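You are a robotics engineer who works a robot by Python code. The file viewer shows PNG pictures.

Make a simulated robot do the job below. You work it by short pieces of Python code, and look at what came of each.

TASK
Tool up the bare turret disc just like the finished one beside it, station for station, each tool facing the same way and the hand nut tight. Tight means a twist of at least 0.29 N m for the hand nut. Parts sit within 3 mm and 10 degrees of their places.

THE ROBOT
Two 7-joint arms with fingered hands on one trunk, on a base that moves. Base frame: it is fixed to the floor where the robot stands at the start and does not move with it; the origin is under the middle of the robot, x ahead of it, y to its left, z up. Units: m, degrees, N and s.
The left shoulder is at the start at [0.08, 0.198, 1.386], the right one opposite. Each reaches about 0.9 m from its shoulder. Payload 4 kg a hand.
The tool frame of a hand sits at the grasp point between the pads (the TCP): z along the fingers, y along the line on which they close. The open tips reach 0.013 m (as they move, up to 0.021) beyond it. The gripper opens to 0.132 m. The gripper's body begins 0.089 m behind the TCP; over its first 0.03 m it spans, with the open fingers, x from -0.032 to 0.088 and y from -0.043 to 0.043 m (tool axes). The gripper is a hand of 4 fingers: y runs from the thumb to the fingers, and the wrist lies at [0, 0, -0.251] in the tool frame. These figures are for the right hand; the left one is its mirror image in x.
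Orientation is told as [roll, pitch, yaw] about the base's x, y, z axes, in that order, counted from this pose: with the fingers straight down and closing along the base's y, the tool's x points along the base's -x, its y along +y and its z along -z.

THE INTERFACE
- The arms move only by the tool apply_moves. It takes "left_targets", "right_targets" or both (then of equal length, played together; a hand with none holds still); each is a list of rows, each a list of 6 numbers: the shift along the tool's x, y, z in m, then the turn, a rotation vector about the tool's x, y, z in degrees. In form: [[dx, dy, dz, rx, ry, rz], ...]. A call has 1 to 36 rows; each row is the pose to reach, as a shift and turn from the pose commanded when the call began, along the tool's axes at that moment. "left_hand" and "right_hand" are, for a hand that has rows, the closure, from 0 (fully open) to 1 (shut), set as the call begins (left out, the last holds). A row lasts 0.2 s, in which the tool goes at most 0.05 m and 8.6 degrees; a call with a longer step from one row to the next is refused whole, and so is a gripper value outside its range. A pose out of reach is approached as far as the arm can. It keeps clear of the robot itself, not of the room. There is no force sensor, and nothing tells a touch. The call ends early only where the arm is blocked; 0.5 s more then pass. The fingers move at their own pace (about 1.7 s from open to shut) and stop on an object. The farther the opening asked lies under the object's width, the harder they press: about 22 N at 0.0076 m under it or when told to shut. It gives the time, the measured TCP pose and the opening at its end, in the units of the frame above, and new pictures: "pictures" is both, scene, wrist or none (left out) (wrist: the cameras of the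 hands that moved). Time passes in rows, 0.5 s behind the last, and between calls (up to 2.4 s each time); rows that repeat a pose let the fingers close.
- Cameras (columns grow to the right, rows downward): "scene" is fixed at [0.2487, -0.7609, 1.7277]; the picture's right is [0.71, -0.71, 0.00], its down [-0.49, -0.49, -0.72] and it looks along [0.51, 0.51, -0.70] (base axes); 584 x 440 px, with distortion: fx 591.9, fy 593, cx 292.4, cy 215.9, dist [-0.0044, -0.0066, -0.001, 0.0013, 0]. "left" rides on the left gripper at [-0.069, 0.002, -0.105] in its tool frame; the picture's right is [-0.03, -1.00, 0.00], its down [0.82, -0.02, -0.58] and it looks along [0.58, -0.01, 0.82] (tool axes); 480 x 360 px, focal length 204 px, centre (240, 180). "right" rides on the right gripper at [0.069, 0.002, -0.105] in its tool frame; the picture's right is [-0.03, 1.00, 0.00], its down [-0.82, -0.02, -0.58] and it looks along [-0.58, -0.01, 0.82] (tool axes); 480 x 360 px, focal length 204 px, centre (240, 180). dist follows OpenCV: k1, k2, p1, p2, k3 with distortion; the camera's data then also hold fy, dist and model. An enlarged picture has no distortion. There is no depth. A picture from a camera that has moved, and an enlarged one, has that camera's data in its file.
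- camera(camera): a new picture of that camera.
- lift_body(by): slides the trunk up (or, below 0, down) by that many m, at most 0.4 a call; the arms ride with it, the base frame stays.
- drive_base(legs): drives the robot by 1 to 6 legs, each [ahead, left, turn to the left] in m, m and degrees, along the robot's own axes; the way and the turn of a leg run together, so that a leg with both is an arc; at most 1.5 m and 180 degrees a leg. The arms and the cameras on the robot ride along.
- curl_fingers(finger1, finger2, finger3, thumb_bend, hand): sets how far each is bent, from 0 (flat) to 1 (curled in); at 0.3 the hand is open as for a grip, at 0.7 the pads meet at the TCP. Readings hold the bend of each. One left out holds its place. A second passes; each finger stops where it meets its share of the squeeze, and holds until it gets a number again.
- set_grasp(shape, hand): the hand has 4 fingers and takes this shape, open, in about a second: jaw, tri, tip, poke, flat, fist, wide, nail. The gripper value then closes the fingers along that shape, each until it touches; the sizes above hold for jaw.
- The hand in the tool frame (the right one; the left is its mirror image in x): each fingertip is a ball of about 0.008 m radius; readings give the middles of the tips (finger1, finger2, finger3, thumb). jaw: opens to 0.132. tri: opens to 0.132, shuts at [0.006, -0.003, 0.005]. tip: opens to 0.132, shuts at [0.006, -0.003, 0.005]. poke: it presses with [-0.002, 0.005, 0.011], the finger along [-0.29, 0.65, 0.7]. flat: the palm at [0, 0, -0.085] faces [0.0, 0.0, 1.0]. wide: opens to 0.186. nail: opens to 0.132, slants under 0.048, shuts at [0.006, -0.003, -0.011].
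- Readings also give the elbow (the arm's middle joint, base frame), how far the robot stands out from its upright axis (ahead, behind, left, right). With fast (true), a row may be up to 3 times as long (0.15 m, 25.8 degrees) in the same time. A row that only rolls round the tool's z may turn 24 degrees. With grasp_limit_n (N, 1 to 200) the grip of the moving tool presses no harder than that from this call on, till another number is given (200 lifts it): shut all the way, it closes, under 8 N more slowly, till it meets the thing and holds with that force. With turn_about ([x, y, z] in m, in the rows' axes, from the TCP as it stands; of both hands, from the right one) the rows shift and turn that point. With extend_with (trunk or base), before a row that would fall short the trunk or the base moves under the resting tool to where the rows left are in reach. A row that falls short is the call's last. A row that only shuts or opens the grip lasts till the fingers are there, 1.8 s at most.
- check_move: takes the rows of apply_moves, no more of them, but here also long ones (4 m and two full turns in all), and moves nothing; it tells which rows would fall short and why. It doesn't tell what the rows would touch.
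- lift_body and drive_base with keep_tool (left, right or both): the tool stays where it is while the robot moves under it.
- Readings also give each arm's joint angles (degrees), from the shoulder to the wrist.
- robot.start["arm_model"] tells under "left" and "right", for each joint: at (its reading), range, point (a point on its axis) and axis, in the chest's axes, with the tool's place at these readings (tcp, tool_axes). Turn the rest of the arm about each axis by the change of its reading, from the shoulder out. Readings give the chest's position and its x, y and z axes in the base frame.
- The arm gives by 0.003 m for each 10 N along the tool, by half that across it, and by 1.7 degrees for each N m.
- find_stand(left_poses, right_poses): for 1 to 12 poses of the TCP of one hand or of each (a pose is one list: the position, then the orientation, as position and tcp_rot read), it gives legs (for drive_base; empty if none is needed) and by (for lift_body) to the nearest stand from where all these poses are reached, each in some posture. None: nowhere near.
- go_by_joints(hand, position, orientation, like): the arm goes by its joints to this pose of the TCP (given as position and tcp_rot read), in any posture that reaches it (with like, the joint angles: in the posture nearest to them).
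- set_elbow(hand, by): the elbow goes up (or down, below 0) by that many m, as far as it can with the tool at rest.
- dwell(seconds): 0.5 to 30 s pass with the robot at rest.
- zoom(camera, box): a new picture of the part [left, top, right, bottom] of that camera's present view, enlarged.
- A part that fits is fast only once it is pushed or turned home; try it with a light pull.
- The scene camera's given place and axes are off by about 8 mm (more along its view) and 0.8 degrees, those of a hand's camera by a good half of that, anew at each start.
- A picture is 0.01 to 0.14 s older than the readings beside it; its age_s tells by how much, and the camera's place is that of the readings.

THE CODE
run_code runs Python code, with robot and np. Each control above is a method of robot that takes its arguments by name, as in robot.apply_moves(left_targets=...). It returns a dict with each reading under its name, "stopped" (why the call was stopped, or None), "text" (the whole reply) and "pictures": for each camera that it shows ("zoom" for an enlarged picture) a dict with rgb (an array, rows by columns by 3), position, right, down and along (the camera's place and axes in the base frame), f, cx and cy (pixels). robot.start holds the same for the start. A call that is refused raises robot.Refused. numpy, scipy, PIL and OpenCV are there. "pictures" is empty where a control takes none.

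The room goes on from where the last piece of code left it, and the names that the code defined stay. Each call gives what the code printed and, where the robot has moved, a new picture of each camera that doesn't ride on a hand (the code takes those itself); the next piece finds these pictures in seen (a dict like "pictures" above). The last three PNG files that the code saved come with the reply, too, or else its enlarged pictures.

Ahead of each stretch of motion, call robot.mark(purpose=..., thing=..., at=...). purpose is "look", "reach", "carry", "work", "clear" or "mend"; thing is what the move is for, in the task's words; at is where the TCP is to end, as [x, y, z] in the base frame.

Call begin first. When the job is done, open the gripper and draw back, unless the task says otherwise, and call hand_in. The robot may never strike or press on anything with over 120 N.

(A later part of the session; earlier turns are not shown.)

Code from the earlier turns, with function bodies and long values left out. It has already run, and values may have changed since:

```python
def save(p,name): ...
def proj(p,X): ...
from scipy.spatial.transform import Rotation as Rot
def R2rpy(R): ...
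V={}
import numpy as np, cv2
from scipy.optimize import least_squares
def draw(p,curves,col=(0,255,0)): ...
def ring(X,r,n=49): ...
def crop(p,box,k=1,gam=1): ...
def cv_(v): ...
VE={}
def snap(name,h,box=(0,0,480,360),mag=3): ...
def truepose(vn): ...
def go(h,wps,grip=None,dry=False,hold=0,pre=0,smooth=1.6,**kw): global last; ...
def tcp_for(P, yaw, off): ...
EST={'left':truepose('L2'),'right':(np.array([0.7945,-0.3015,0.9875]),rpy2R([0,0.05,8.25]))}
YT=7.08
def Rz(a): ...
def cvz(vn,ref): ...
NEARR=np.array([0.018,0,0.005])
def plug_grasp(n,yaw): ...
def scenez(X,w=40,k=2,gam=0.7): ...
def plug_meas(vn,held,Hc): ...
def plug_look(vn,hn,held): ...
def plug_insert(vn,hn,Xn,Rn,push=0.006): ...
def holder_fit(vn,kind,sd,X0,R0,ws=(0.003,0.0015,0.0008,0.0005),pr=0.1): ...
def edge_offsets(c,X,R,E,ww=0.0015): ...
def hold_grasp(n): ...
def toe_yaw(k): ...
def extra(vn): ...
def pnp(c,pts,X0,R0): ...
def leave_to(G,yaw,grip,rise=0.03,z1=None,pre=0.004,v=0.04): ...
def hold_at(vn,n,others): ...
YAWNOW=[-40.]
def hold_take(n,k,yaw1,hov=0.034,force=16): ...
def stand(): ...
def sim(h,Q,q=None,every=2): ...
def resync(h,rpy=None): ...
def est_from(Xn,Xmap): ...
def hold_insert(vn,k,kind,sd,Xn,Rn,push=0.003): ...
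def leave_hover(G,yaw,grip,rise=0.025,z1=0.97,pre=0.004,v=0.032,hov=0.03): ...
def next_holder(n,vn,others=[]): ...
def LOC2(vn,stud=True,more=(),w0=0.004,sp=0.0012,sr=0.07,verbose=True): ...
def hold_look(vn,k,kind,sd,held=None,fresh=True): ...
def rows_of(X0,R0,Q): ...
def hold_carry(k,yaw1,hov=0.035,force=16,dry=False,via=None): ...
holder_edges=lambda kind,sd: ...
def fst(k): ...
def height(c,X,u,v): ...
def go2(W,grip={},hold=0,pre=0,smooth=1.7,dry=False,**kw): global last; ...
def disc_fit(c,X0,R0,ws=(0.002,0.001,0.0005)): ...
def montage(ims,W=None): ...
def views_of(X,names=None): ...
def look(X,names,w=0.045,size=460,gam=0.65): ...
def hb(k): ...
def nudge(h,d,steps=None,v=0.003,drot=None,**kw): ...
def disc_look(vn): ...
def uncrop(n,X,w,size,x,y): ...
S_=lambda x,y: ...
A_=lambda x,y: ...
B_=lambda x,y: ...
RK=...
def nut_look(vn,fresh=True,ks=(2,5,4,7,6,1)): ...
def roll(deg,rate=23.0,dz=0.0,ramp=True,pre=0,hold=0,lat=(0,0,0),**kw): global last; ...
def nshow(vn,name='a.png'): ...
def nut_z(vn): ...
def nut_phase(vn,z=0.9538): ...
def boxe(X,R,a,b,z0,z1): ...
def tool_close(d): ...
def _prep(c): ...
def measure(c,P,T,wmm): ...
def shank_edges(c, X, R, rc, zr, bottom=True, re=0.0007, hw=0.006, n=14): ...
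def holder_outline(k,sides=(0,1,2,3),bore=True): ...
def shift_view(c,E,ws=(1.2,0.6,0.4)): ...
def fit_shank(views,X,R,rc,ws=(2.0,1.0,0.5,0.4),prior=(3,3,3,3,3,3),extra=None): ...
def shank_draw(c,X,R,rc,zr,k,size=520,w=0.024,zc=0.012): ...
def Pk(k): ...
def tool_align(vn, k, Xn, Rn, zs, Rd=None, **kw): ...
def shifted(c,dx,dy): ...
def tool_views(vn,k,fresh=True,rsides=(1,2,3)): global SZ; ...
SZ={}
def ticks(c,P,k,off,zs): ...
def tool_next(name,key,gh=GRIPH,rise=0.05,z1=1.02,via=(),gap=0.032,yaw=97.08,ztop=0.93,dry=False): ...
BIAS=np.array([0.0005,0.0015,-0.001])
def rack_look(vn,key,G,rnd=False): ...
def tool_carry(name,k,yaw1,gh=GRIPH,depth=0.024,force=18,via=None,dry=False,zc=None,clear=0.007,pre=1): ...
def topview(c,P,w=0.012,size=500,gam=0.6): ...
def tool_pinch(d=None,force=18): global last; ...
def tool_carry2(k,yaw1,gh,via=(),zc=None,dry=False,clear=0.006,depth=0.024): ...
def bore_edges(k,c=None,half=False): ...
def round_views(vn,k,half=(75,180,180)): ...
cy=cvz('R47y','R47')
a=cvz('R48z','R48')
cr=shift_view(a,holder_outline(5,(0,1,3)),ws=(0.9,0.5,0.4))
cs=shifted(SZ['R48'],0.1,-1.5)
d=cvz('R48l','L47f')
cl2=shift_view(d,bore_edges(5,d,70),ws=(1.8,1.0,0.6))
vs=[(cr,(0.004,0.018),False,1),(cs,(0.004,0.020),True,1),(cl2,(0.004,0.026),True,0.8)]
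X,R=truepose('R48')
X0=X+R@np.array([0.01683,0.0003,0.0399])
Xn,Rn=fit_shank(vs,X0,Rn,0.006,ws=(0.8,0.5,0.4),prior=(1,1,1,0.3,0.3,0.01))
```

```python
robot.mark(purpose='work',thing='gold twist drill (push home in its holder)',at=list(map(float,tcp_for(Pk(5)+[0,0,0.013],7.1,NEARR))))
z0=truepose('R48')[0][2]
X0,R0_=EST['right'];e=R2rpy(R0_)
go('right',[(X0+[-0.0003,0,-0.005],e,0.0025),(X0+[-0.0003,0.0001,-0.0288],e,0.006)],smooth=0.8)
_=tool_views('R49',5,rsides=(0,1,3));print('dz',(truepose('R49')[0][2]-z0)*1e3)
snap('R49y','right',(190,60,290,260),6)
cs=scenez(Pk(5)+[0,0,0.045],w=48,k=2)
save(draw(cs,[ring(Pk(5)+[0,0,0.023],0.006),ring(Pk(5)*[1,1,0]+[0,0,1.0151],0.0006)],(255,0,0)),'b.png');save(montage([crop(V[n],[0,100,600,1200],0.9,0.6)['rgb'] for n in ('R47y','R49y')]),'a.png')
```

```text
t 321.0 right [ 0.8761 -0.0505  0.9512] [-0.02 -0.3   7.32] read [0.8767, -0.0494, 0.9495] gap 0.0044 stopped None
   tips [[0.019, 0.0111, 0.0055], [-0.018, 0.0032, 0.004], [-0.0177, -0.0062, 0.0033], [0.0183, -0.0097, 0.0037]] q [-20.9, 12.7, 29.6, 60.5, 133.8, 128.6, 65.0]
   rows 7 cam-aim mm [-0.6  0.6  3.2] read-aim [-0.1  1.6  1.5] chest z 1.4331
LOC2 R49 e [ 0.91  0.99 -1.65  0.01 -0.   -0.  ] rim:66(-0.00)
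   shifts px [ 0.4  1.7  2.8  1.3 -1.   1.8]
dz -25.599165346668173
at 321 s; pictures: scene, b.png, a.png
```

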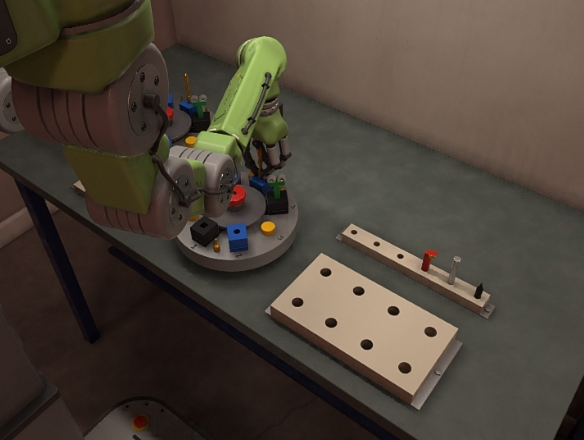

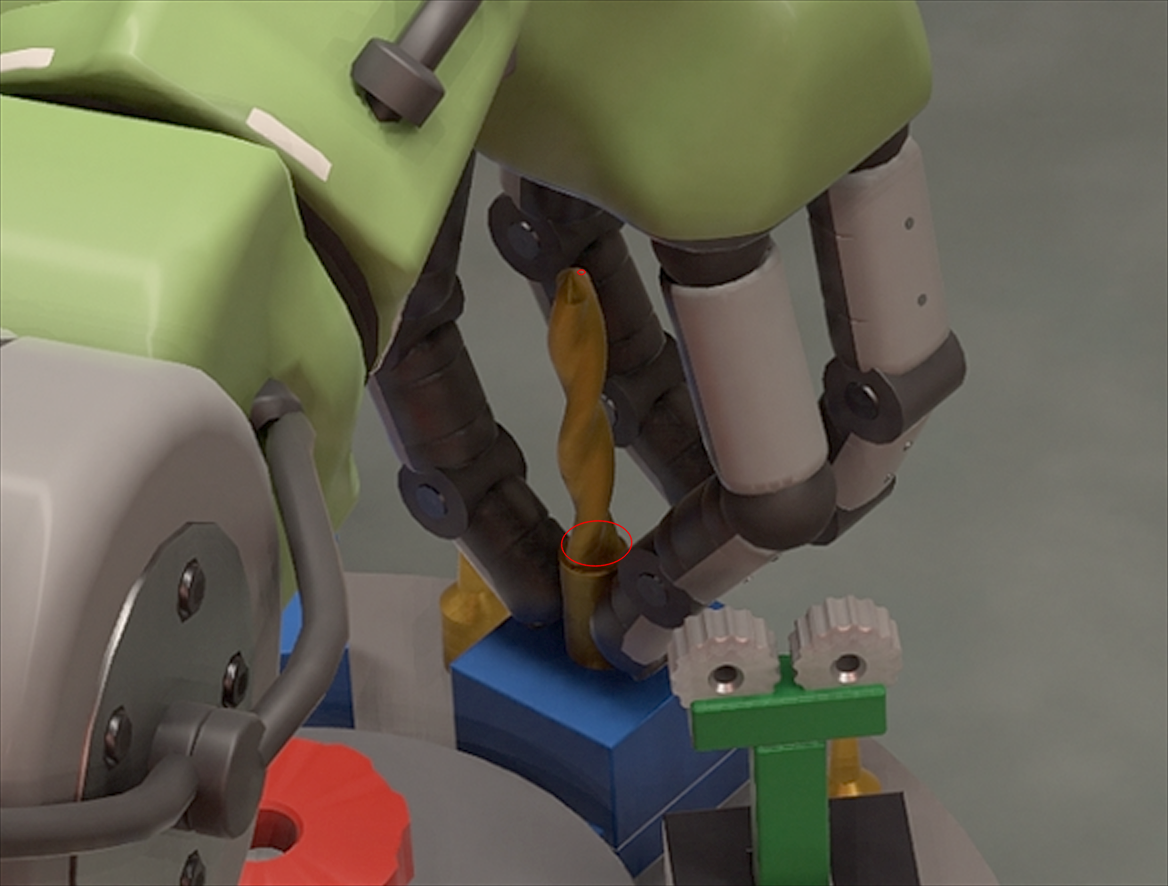

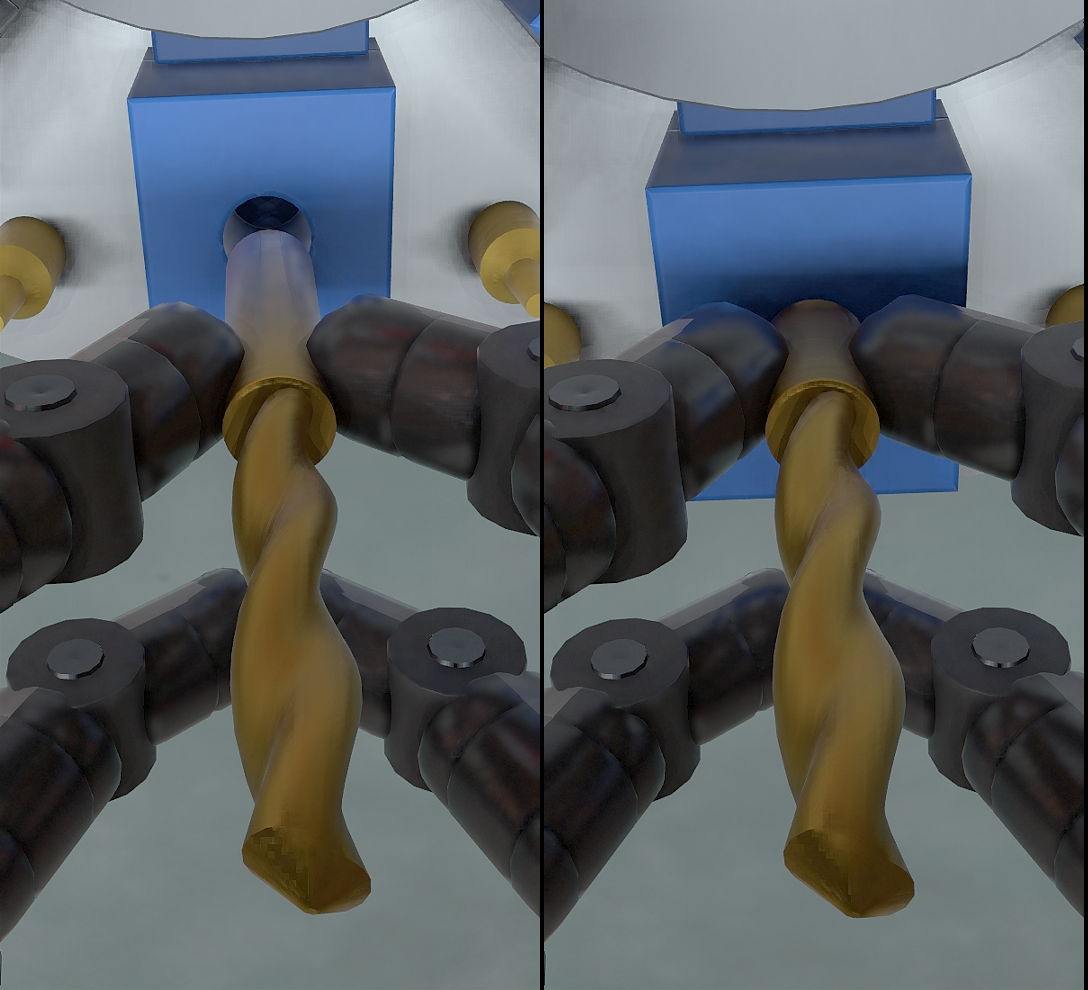

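```python
via=[(0.91,-0.17,1.025)]
Q=tool_next('red turning tool','red',gh=0.017,rise=0.075,z1=1.042,via=via,ztop=0.925,dry=True);print(Q.round(3))
G=tool_next('red turning tool','red',gh=0.017,rise=0.075,z1=1.042,via=via,ztop=0.925)
X,R=rack_look('R50','red',G)
```

```text
24 rows every row is in reach
right fingertips at the last pose, as now bent (base frame): [[0.938, -0.421, 0.883], [0.942, -0.384, 0.884], [0.951, -0.383, 0.884], [0.959, -0.418, 0.884]]
[[ 0.877 -0.051  0.949  0.     0.     7.1  ]
 [ 0.877 -0.051  0.95   0.     0.     7.1  ]
 [ 0.877 -0.051  0.957  0.     0.     7.1  ]
 [ 0.877 -0.051  0.973  0.     0.     7.1  ]
 [ 0.877 -0.051  0.993  0.     0.     7.1  ]
 [ 0.877 -0.052  1.012  0.     0.     7.271]
 [ 0.88  -0.063  1.031  0.     0.    10.886]
 [ 0.887 -0.088  1.038  0.     0.    18.422]
 [ 0.896 -0.118  1.034  0.     0.    26.385]
 [ 0.904 -0.148  1.029  0.     0.    34.347]
 [ 0.911 -0.178  1.023  0.     0.    42.31 ]
 [ 0.916 -0.209  1.016  0.     0.    50.273]
 [ 0.921 -0.239  1.008  0.     0.    58.236]
 [ 0.925 -0.27   1.001  0.     0.    66.199]
 [ 0.93  -0.3    0.994  0.     0.    74.162]
 [ 0.935 -0.331  0.986  0.     0.    82.125]
 [ 0.94  -0.361  0.979  0.     0.    89.902]
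 [ 0.943 -0.383  0.966  0.     0.    94.744]
 [ 0.945 -0.396  0.947  0.     0.    96.385]
 [ 0.946 -0.402  0.929  0.     0.    97.045]
 [ 0.946 -0.402  0.912  0.     0.    97.08 ]
 [ 0.946 -0.402  0.899  0.     0.    97.08 ]
 [ 0.946 -0.402  0.891  0.     0.    97.08 ]
 [ 0.946 -0.402  0.889  0.     0.    97.08 ]]
t 328.0 right [ 0.9476 -0.4016  0.8884] [ 0.06 -0.16 97.39] read [0.9466, -0.4, 0.8881] gap 0.031 stopped None
   tips [[0.0184, 0.024, 0.0049], [-0.0182, 0.0242, 0.005], [-0.0184, -0.0234, 0.0054], [0.018, -0.0244, 0.0065]] q [21.3, 18.1, 34.4, 33.4, 147.7, 103.6, -53.6]
   rows 24 cam-aim mm [ 1.4  0.7 -0.6] read-aim [ 0.5  2.4 -0.9] chest z 1.4328
Traceback (most recent call last):
  File "code169", line 4, in <module>
    X,R=rack_look('R50','red',G)
        ~~~~~~~~~^^^^^^^^^^^^^^^
  File "code155", line 19, in rack_look
    snap(vn,'right',(0,0,480,330),3);snap(vn+'z','right',(190,60,290,200),6);LOC2(vn,stud=False)
                                                                             ~~~~^^^^^^^^^^^^^^^
ValueError: need at least one array to concatenate
at 328 s; pictures: scene, 2550_zoom.png, 2551_zoom.png, 2552_zoom.png
```

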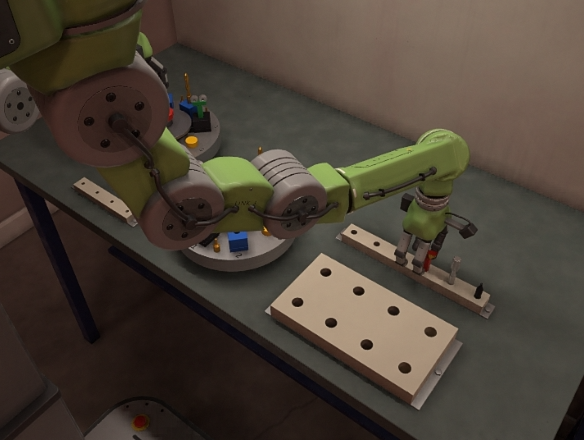

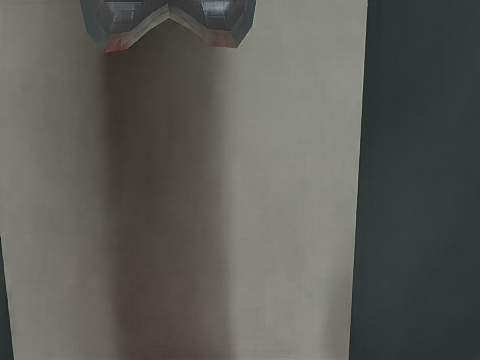

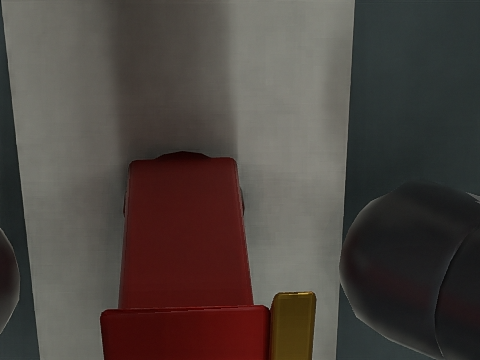

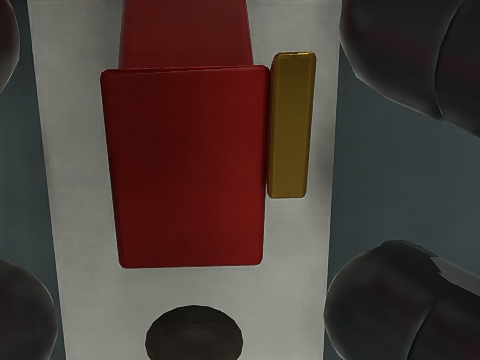

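```python
def rack_look(vn,key,G,rnd=False,fresh=True):
    if fresh: snap(vn,'right',(0,0,480,330),3);snap(vn+'z','right',(190,60,290,200),6)
    VE[vn]=np.zeros(6);P=RK[key];ev_=Rz(YT)[:,1];eu_=Rz(YT)[:,0]
    t=np.linspace(-0.035,0.04,30)[:,None];a=np.radians(np.linspace(-160,-20,24)+YT) if rnd else np.radians(np.linspace(-112,-68,14)+YT)
    E=[(P+s*0.018*eu_+t*ev_,np.tile(ev_,(30,1))) for s in(-1,1)]+[(P+0.0068*np.c_[np.cos(a),np.sin(a),0*a],np.c_[-np.sin(a),np.cos(a),0*a])]
    a=np.radians(np.linspace(0,360,30));names=list(RK)
    Ef=[(RK[n]+0.0068*np.c_[np.cos(a),np.sin(a),0*a],np.c_[-np.sin(a),np.cos(a),0*a]) for n in names[max(0,names.index(key)-3):names.index(key)]]
    for w in (2,1,0.6):
        M=[]
        for c,EE in((cvz(vn+'z',vn),E),(cv_(vn),Ef)):
            for Q,T in EE:
                tg,n,sc,ok=measure(c,Q,T,w);M.append((c,Q[ok],tg[ok],n[ok],sc[ok]))
        r=least_squares(lambda x:np.r_[np.concatenate([((proj(c,Q-x*1e-3).reshape(-1,2)-tg)*n).sum(1)/sc for c,Q,tg,n,sc in M if len(Q)]),0.1*(x+VE[vn][:3]*1e3)],np.zeros(3),loss='cauchy',f_scale=0.1)
        VE[vn][:3]+=r.x*1e-3
    X,R=truepose(vn);print('e',(VE[vn][:3]*1e3).round(2),'tcp-G (u,v,z)',(Rz(YT).T@(X-G)*1e3).round(2),R2rpy(R).round(2))
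    c=cvz(vn+'z',vn)
    cur=([ring(P,0.006),ring(P,0.0068),ring(P+[0,0,0.023],0.006)] if rnd else boxe(P,Rz(YT),0.006,0.006,0,0.034))+[np.array([P+s*0.018*eu_-0.04*ev_,P+s*0.018*eu_+0.04*ev_]) for s in(-1,1)]+[ring(P+0.055*ev_,0.0068)]
    save(draw(crop(c,[0,150,600,840],1.5,0.6),cur),'a.png');save(crop(V[vn],[0,0,1440,990],0.8,0.7),'b.png')
    return X,R
X,R=rack_look('R50','red',G,fresh=False)
```

```text
e [-0.31  0.36  0.44] tcp-G (u,v,z) [ 0.57 -0.48  0.82] [ 0.06 -0.16 97.39]
at 328 s; pictures: a.png, b.png
```

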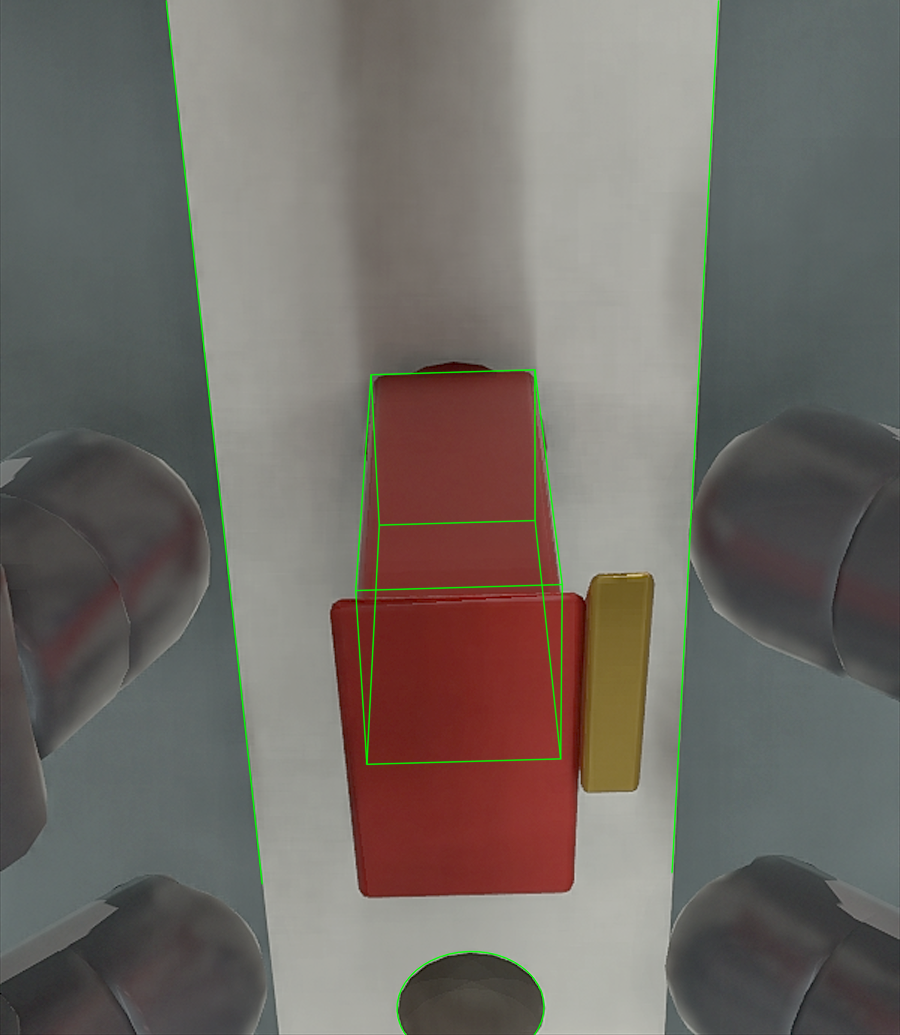

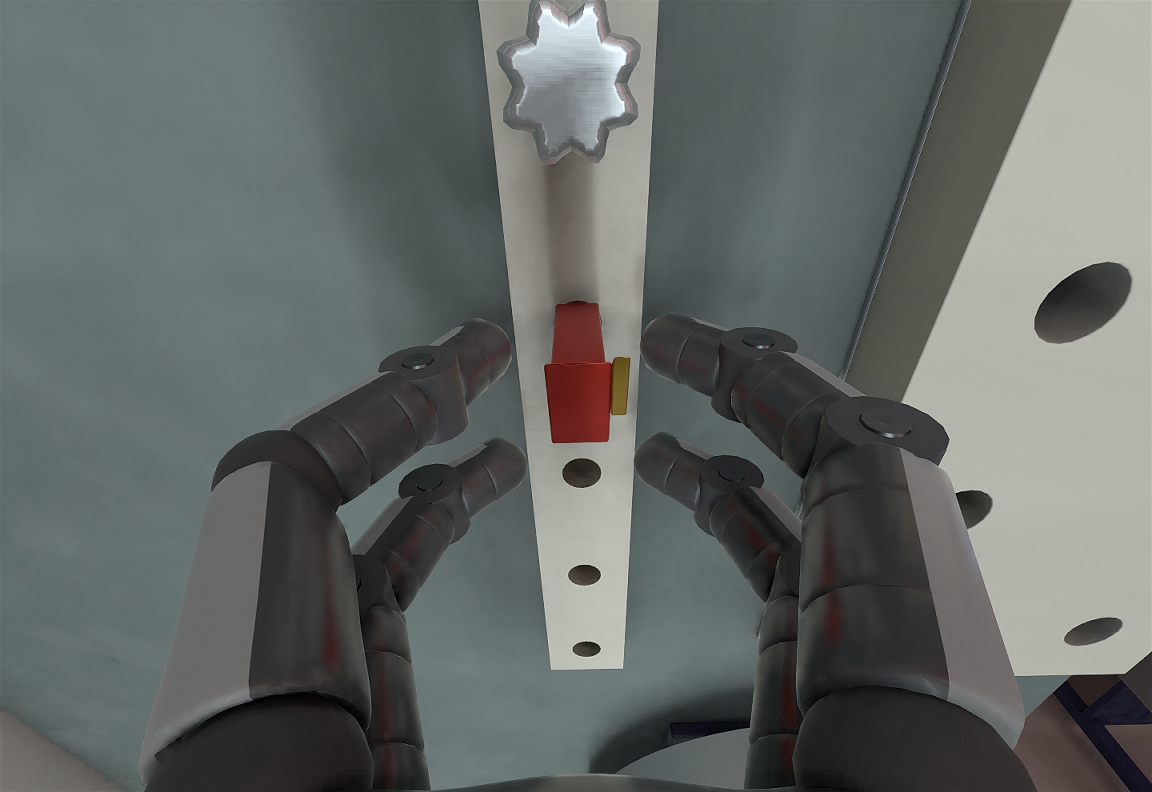

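```python
def tool_take(name,k,yaw1,gh,via=(),zc=None,dry=False,clear=0.005,depth=0.023):
    G=EST['right'][0].copy();yaw0=YAWNOW[0]
    T=tcp_for(Pk(k)+[0,0,gh+depth+clear],yaw1,NEARR)-BIAS
    if not dry: robot.mark(purpose='carry',thing='%s to station %d'%(name,k),at=list(map(float,tcp_for(Pk(k)+[0,0,gh],yaw1,NEARR))))
    first=np.array(via[0]) if len(via) else T;lastv=np.array(via[-1]) if len(via) else G
    u=(first-G)*[1,1,0];u/=np.linalg.norm(u);w=(T-lastv)*[1,1,0];w/=np.linalg.norm(w)
    zc=zc or T[2]+0.016
    a=G+[0,0,0.036];b=G+0.010*u;b[2]=min(zc-0.035,0.975);b2=G+0.06*u;b2[2]=min(zc-0.004,1.02);c_=T-0.02*w;c_[2]=min(zc,T[2]+0.035)
    P=[b,b2]+[np.array(v) for v in via]+[c_]
    L=np.cumsum([np.linalg.norm(p-q) for p,q in zip(P,[a]+P[:-1])]);f=(L-L[0]*0.7)/(L[-1]-L[0]*0.7)*0.96
    W=[(G+[0,0,0.001],yaw0,0.0003),(G+[0,0,0.008],yaw0,0.004),(a,yaw0,0.011)]+[(p,yaw0+g*(yaw1-yaw0),0.033,8.4) for p,g in zip(P,f)]+[(T+[0,0,0.008],yaw1,0.018),(T,yaw1,0.008)]
    r=go('right',W,smooth=1.4,dry=dry,grip=1,grasp_limit_n=20)
    if not dry: YAWNOW[0]=yaw1
    return r
Q=tool_take('red turning tool',1,7.1,0.0178,dry=True);print(Q.round(3));sim('right',Q,every=4)
tool_pinch(force=20)
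snap('R51z','right',(190,60,290,200),6)
tool_take('red turning tool',1,7.1,0.0178)
cr,cs,cl2=tool_views('R52',1)
save(montage([crop(V[n],[0,100,600,800],1.2,0.6)['rgb'] for n in ('R51z','R52z')]),'a.png');save(cs,'b.png');save(crop(cl2,[0,0,480,420],2,0.6),'c.png')
```

```text
25 rows every row is in reach
right fingertips at the last pose, as now bent (base frame): [[0.683, -0.05, 0.98], [0.719, -0.046, 0.98], [0.725, -0.094, 0.98], [0.689, -0.098, 0.979]]
[[ 0.946 -0.402  0.889  0.     0.    97.08 ]
 [ 0.946 -0.402  0.889  0.     0.    97.08 ]
 [ 0.946 -0.402  0.89   0.     0.    97.08 ]
 [ 0.946 -0.402  0.89   0.     0.    97.08 ]
 [ 0.946 -0.402  0.893  0.     0.    97.08 ]
 [ 0.946 -0.402  0.899  0.     0.    97.08 ]
 [ 0.946 -0.402  0.908  0.     0.    97.08 ]
 [ 0.946 -0.402  0.919  0.     0.    97.059]
 [ 0.944 -0.4    0.939  0.     0.    96.12 ]
 [ 0.937 -0.39   0.966  0.     0.    92.979]
 [ 0.923 -0.37   0.985  0.     0.    86.766]
 [ 0.905 -0.347  0.996  0.     0.    79.872]
 [ 0.887 -0.322  0.998  0.     0.    72.978]
 [ 0.868 -0.296  0.998  0.     0.    66.085]
 [ 0.849 -0.27   0.999  0.     0.    59.191]
 [ 0.83  -0.244  0.999  0.     0.    52.298]
 [ 0.811 -0.219  1.     0.     0.    45.404]
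 [ 0.792 -0.193  1.     0.     0.    38.51 ]
 [ 0.773 -0.167  1.     0.     0.    31.617]
 [ 0.754 -0.141  1.001  0.     0.    24.723]
 [ 0.735 -0.115  1.001  0.     0.    17.83 ]
 [ 0.718 -0.092  1.     0.     0.    11.609]
 [ 0.707 -0.077  0.995  0.     0.     8.103]
 [ 0.704 -0.073  0.988  0.     0.     7.1  ]
 [ 0.704 -0.073  0.986  0.     0.     7.1  ]]
   0 [ 0.946 -0.402  0.889] [ 21.  19.  34.  33. 148. 103. -53.] 0.0 j3pt [ 0.128 -0.216 -0.159]
   4 [ 0.946 -0.402  0.893] [ 21.  18.  35.  33. 147. 104. -54.] 0.0 j3pt [ 0.127 -0.216 -0.159]
   8 [ 0.944 -0.4    0.939] [ 21.  14.  44.  36. 142. 114. -57.] 0.0 j3pt [ 0.115 -0.211 -0.163]
   12 [ 0.887 -0.322  0.998] [ 13.  -8.  63.  51. 130. 135. -39.] 0.0 j3pt [ 0.055 -0.192 -0.166]
   16 [ 0.811 -0.219  1.   ] [ -2. -24.  65.  71. 123. 144.  -3.] 0.0 j3pt [ 0.009 -0.199 -0.153]
   20 [ 0.735 -0.115  1.001] [-22. -28.  58.  85. 116. 153.  38.] 0.0 j3pt [ 0.005 -0.227 -0.148]
   24 [ 0.704 -0.073  0.986] [-32. -24.  49.  90. 116. 153.  58.] 0.0 j3pt [ 0.02  -0.233 -0.153]
t 329.5 right [ 0.949  -0.4013  0.888 ] [-0.02 -0.13 97.44] read [0.9477, -0.401, 0.8898] gap 0.0037 stopped None
   tips [[0.0182, 0.0139, 0.0053], [-0.0182, 0.0062, 0.0061], [-0.0172, -0.0072, 0.0055], [0.0175, -0.0124, 0.0066]] q [21.2, 18.2, 34.3, 33.3, 147.7, 103.6, -53.6]
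t 335.3 right [ 0.7042 -0.0722  0.9847] [0.08 0.13 7.09] read [0.7041, -0.0715, 0.9856] gap 0.0042 stopped None
   tips [[0.0178, 0.0121, 0.0052], [-0.0176, 0.005, 0.0037], [-0.0182, -0.0049, 0.0041], [0.0177, -0.0088, 0.0048]] q [-31.9, -26.6, 53.6, 86.4, 118.7, 149.5, 60.8]
   rows 25 cam-aim mm [ 0.5  0.5 -0.8] read-aim [0.4 1.2 0. ] chest z 1.4326
LOC2 R52 e [ 0.2   1.26  0.21 -0.   -0.02  0.  ] rim:178(-0.00)
   shifts px [-1.7 -2.1  1.1  1.6  4.4  4.9]
at 335 s; pictures: scene, a.png, b.png, c.png
```

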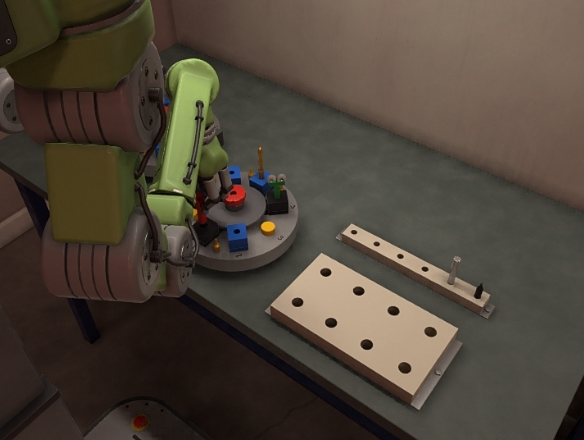

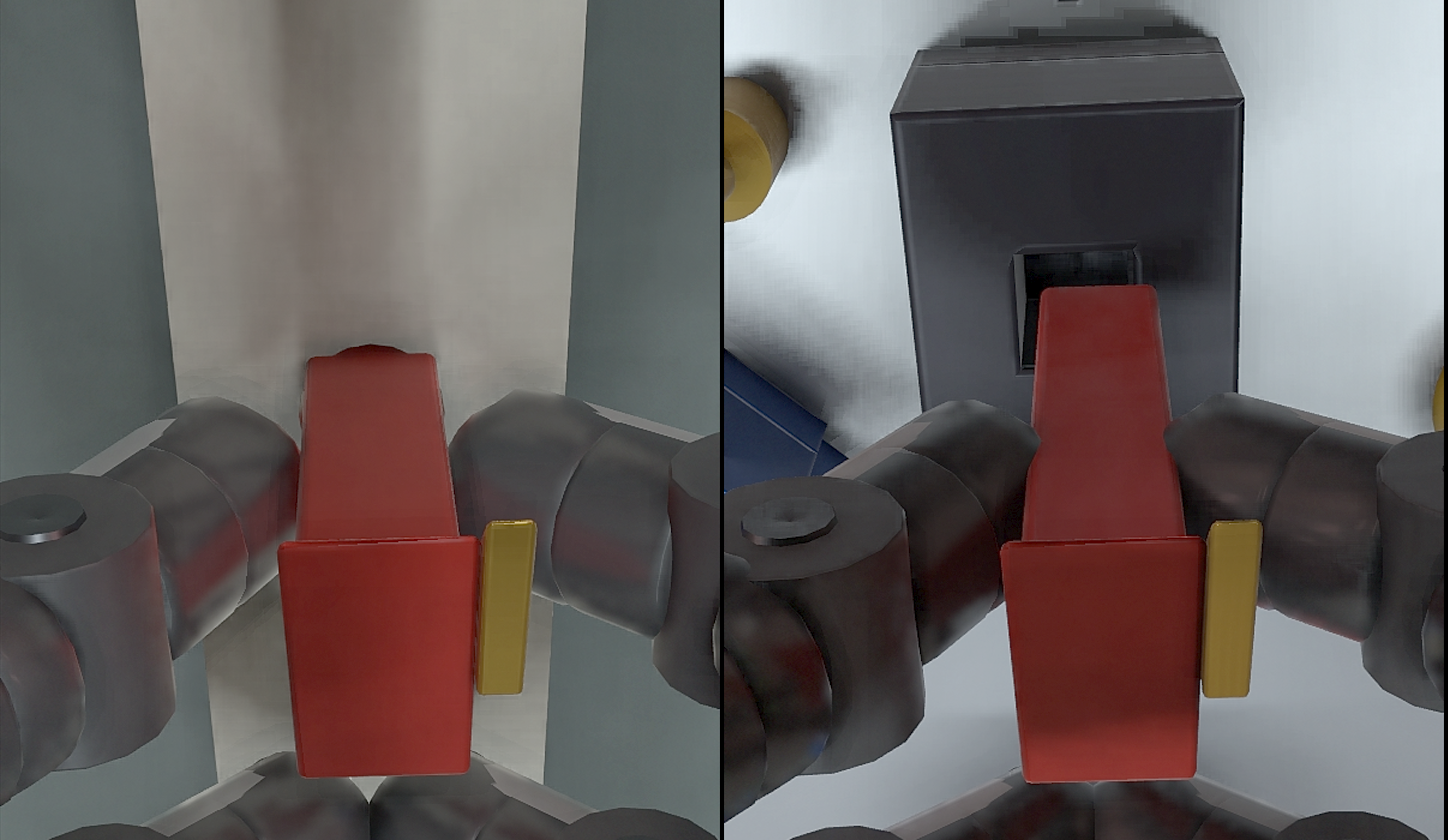

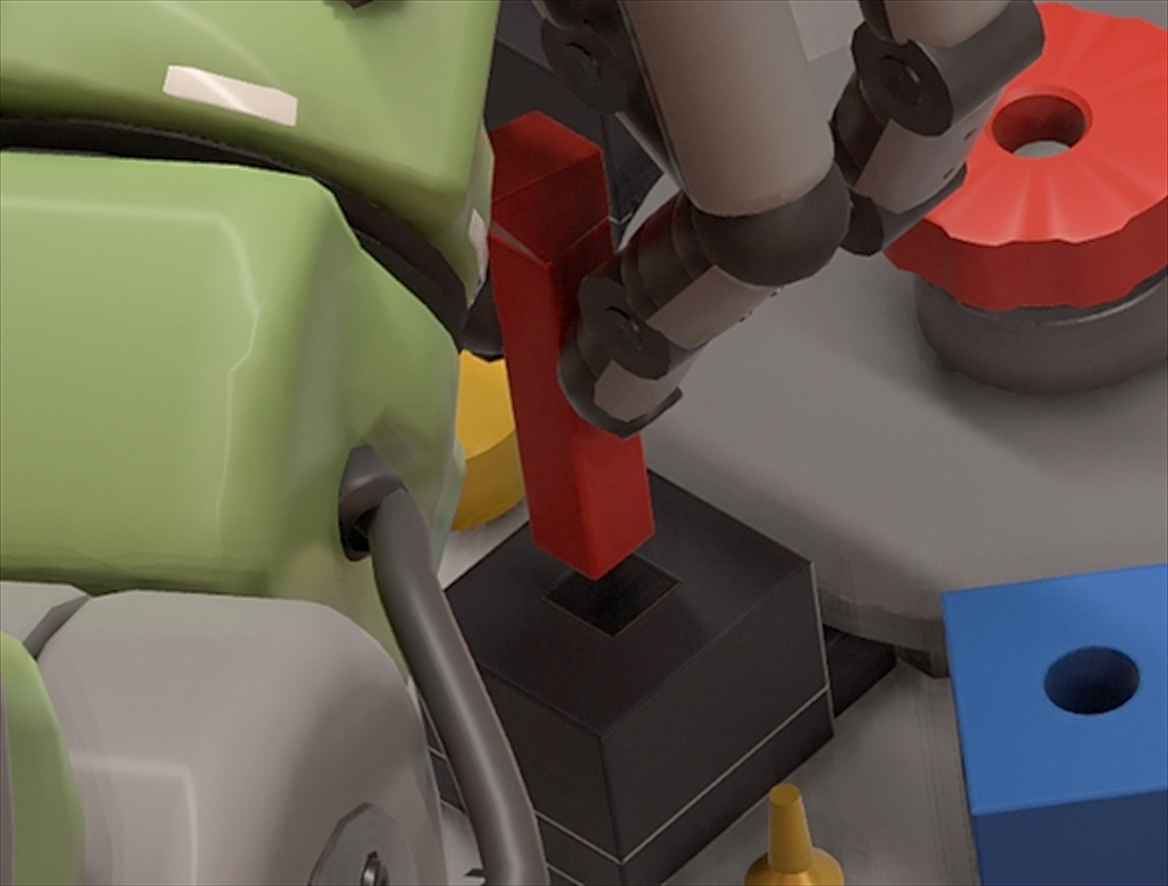

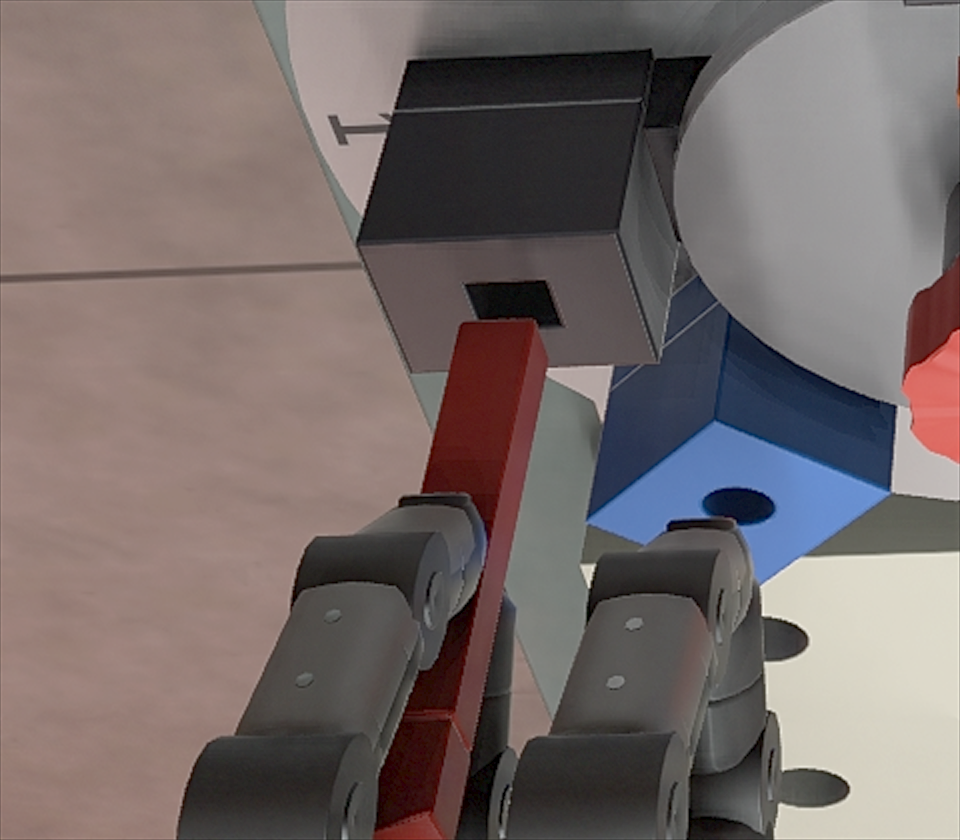

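```python
def sq_edges(k,sides=(0,1,2,3),hw=0.0064,tr=(-0.8,0.8)):
    P=Pk(k);R=Rz(toe_yaw(k));t=np.linspace(*tr,12)[:,None]*hw;E=[]
    for i in sides:
        n=np.array([np.cos(i*np.pi/2),np.sin(i*np.pi/2),0]);T=np.array([-n[1],n[0],0]);E.append((P+(hw*n+t*T)@R.T,np.tile(R@T,(12,1))))
    return E
a=cvz('R52z','R52');cr=shift_view(a,holder_outline(1,(1,3))+sq_edges(1,(2,)),ws=(0.7,0.4))
b=shifted(SZ['R52'],1,1);cs=shift_view(b,sq_edges(1,hw=0.0066),ws=(0.9,0.5))
d=cvz('R52l','L47f');cl2=shift_view(shifted(d,4.4,4.9),sq_edges(1,(0,1,2),hw=0.0065)+holder_outline(1),ws=(0.9,0.6))
print(cr['cx']-a['cx'],cr['cy']-a['cy'],cs['cx']-SZ['R52']['cx'],cs['cy']-SZ['R52']['cy'],cl2['cx']-d['cx'],cl2['cy']-d['cy'])
vs=[(cr,(0.003,0.025),True,1),(cs,(0.002,0.016),True,1),(cl2,(0.003,0.028),True,0.8)]
X,R=truepose('R52');X0=X+R@np.array([0.018,0.001,0.0445])
Xn,Rn=fit_shank(vs,X0,Rz(7.1),0.001,ws=(1.6,1.0,0.6,0.4),prior=(3,3,3,2,2,1))
print((Xn-Pk(1))*1e3,np.degrees(Rot.from_matrix(Rz(7.1).T@Rn).as_rotvec()),'in tool',(R.T@(Xn-X)*1e3).round(2))
save(montage([shank_draw(c,Xn,Rn,0.001,zr,1,w=0.028,zc=0.008) for c,zr,_,_ in vs]),'a.png')
```

```text
-1.6288042518120847 -0.9340115301437208 0.5072280266881535 -1.6402145447472662 3.8745421236529864 4.396363490412739
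   res [(14, 0.06), (14, -0.01), (14, 0.03), (14, -0.05), (14, 0.06), (28, -0.01), (14, -0.07), (13, -0.02), (12, -0.04)]
[0.5143 2.559  7.0203] [ 0.8408 -0.6033 -1.314 ] in tool [17.28  2.18 44.2 ]
at 335 s; pictures: a.png
```

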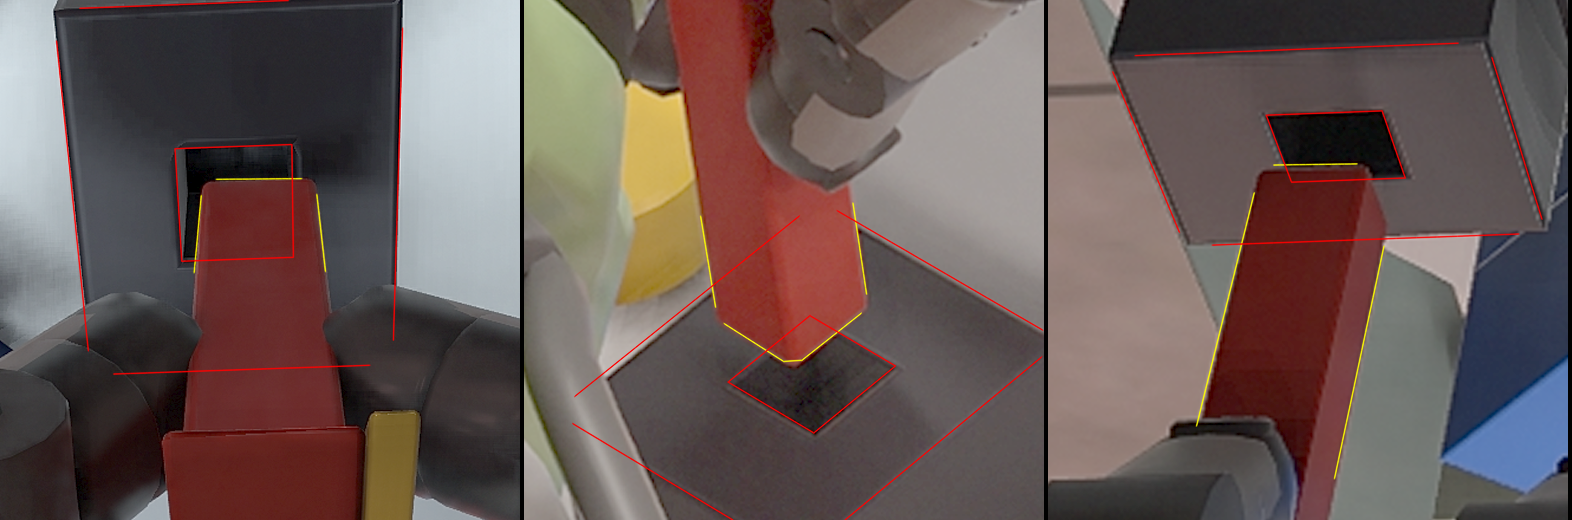

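```python
Rn2=Rz(7.1)@Rot.from_rotvec(np.radians([0.5,-0.3,-1.2])).as_matrix()
tool_align('R52',1,Xn-[0,0.0003,0],Rn2,[(0.004,0.003),(0.0018,0.003)])
_=tool_views('R53',1)
a=cvz('R53z','R53');cr=shift_view(a,holder_outline(1,(1,3))+sq_edges(1,(2,)),ws=(0.7,0.4))
cs=shifted(SZ['R53'],0.5,-1.64)
d=cvz('R53l','L47f');cl2=shift_view(shifted(d,3.9,4.4),sq_edges(1,(1,),hw=0.0065)+holder_outline(1),ws=(1.2,0.6))
print(cr['cx']-a['cx'],cr['cy']-a['cy'],cl2['cx']-d['cx'],cl2['cy']-d['cy'])
vs=[(cr,(0.006,0.025),True,1),(cs,(0.004,0.016),True,1),(cl2,(0.005,0.028),True,0.8)]
X,R=truepose('R53');X0=X+R@np.array([0.01728,0.00218,0.0442]);print('by hand',(X0-Pk(1))*1e3)
Xn,Rn=fit_shank(vs,X0,Rz(7.1),0.001,ws=(0.8,0.5,0.4),prior=(1,1,1,1,1,0.5))
print((Xn-Pk(1))*1e3,np.degrees(Rot.from_matrix(Rz(7.1).T@Rn).as_rotvec()),'in tool',(R.T@(Xn-X)*1e3).round(2))
save(montage([shank_draw(c,Xn,Rn,0.001,zr,1,w=0.02,zc=0.004) for c,zr,_,_ in vs]),'a.png')
```

```text
t 336.1 right [ 0.7045 -0.0724  0.9796] [-0.68  0.21  8.23] read [0.7036, -0.0737, 0.9801] gap 0.0042 stopped None
   tips [[0.0178, 0.0121, 0.0052], [-0.0176, 0.005, 0.0037], [-0.0182, -0.0049, 0.0041], [0.0177, -0.0088, 0.0048]] q [-32.1, -26.3, 52.8, 86.0, 118.8, 148.7, 60.5]
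   rows 3 cam-aim mm [ 1.1  1.8 -0.7] read-aim [ 0.2  0.4 -0.2] chest z 1.4326
LOC2 R53 e [-0.45 -0.62 -0.53 -0.02  0.04 -0.  ] rim:177(-0.00)
   shifts px [-3.4 -3.   0.6  1.5  4.1  4.6]
-3.336375560561521 -1.7258540104454596 3.9171488771360146 4.018574557280033
by hand [ 0.1674 -0.4876  1.1255]
   res [(14, 0.03), (14, -0.03), (14, 0.08), (14, -0.18), (14, -0.06), (28, -0.04), (14, -0.13), (14, -0.04), (13, 0.0)]
[ 0.1691 -0.214   1.2336] [ 0.1924 -0.5099 -0.0531] in tool [17.24  2.45 44.09]
at 336 s; pictures: scene, a.png
```

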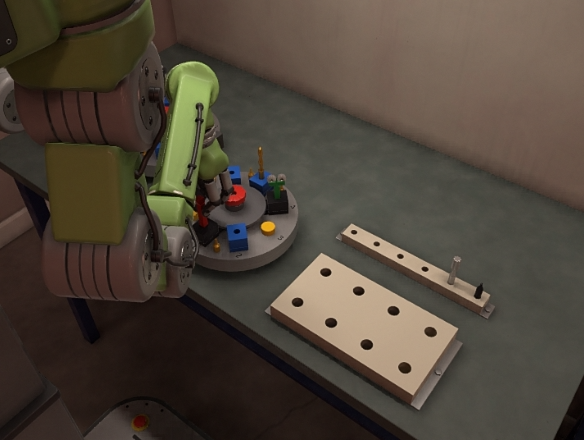

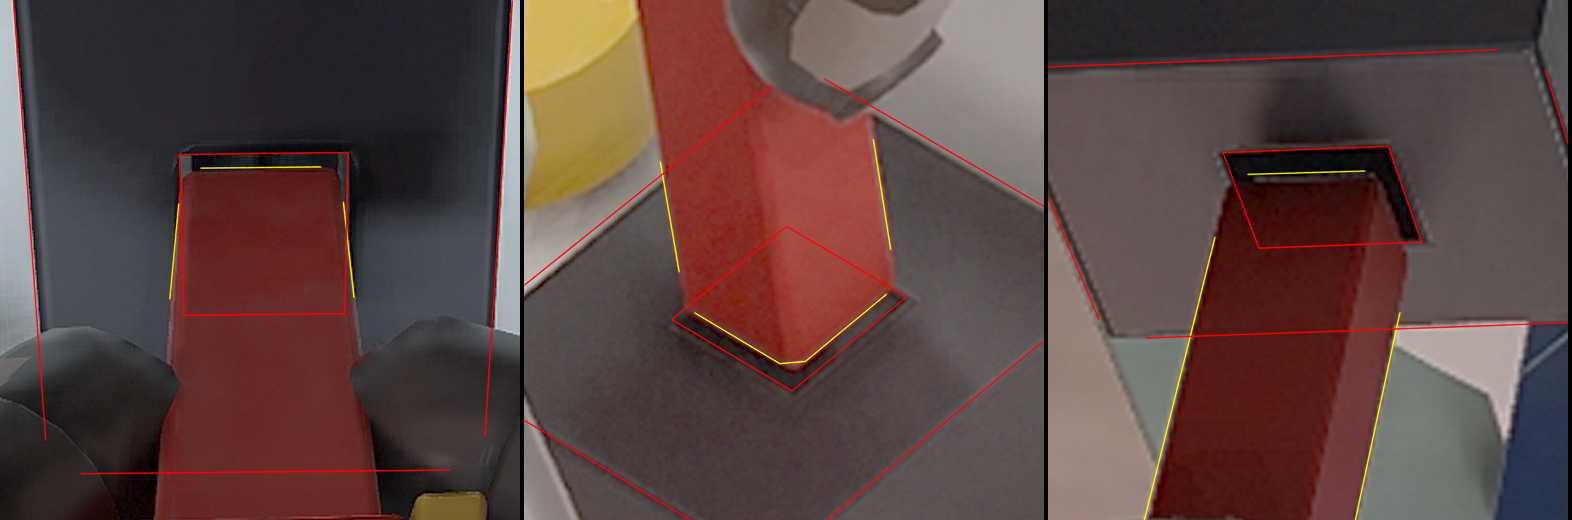

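```python
robot.mark(purpose='work',thing='red turning tool (push home in its holder)',at=list(map(float,tcp_for(Pk(1)+[0,0,0.017],7.1,NEARR))))
z0=truepose('R53')[0][2]
X0,R0_=EST['right'];e=R2rpy(R0_)
go('right',[(X0+[-0.0002,0.0003,-0.005],e,0.0025),(X0+[-0.0002,0.0003,-0.0288],e,0.006)],smooth=0.8)
_=tool_views('R54',1);print('dz',(truepose('R54')[0][2]-z0)*1e3)
save(montage([crop(V[n],[0,100,600,800],1.2,0.6)['rgb'] for n in ('R53z','R54z')]),'a.png')
c=shifted(SZ['R54'],0.5,-1.6);save(draw(c,boxe(Pk(1),Rz(7.1),0.006,0.006,0,0.035),(255,255,0)),'b.png')
c=cv_('S');Xf=np.r_[fst(1)[:2],0.9338];u,v=proj(c,Xf+[0,0,0.02]);save(draw(crop(c,[int(u-120),int(v-120),int(u+120),int(v+120)],3,0.7),boxe(Xf,Rz(7.1),0.006,0.006,0,0.035),(255,255,0)),'c.png')
```

```text
t 337.8 right [ 0.7036 -0.0734  0.9534] [-0.7   0.19  8.18] read [0.7037, -0.0728, 0.9533] gap 0.0042 stopped None
   tips [[0.018, 0.0115, 0.0036], [-0.0176, 0.005, 0.0037], [-0.0182, -0.0049, 0.0041], [0.0177, -0.0088, 0.0048]] q [-32.2, -23.6, 45.6, 87.5, 124.0, 142.2, 65.7]
   rows 7 cam-aim mm [0.5 0.5 1.9] read-aim [0.5 1.  1.8] chest z 1.4339
LOC2 R54 e [ 0.27  1.21 -0.38  0.02 -0.01  0.  ] rim:176(-0.01)
   shifts px [-2.3 -3.3  0.9  1.   4.2  4.9]
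dz -26.015809949544998
at 338 s; pictures: scene, a.png, b.png, c.png
```

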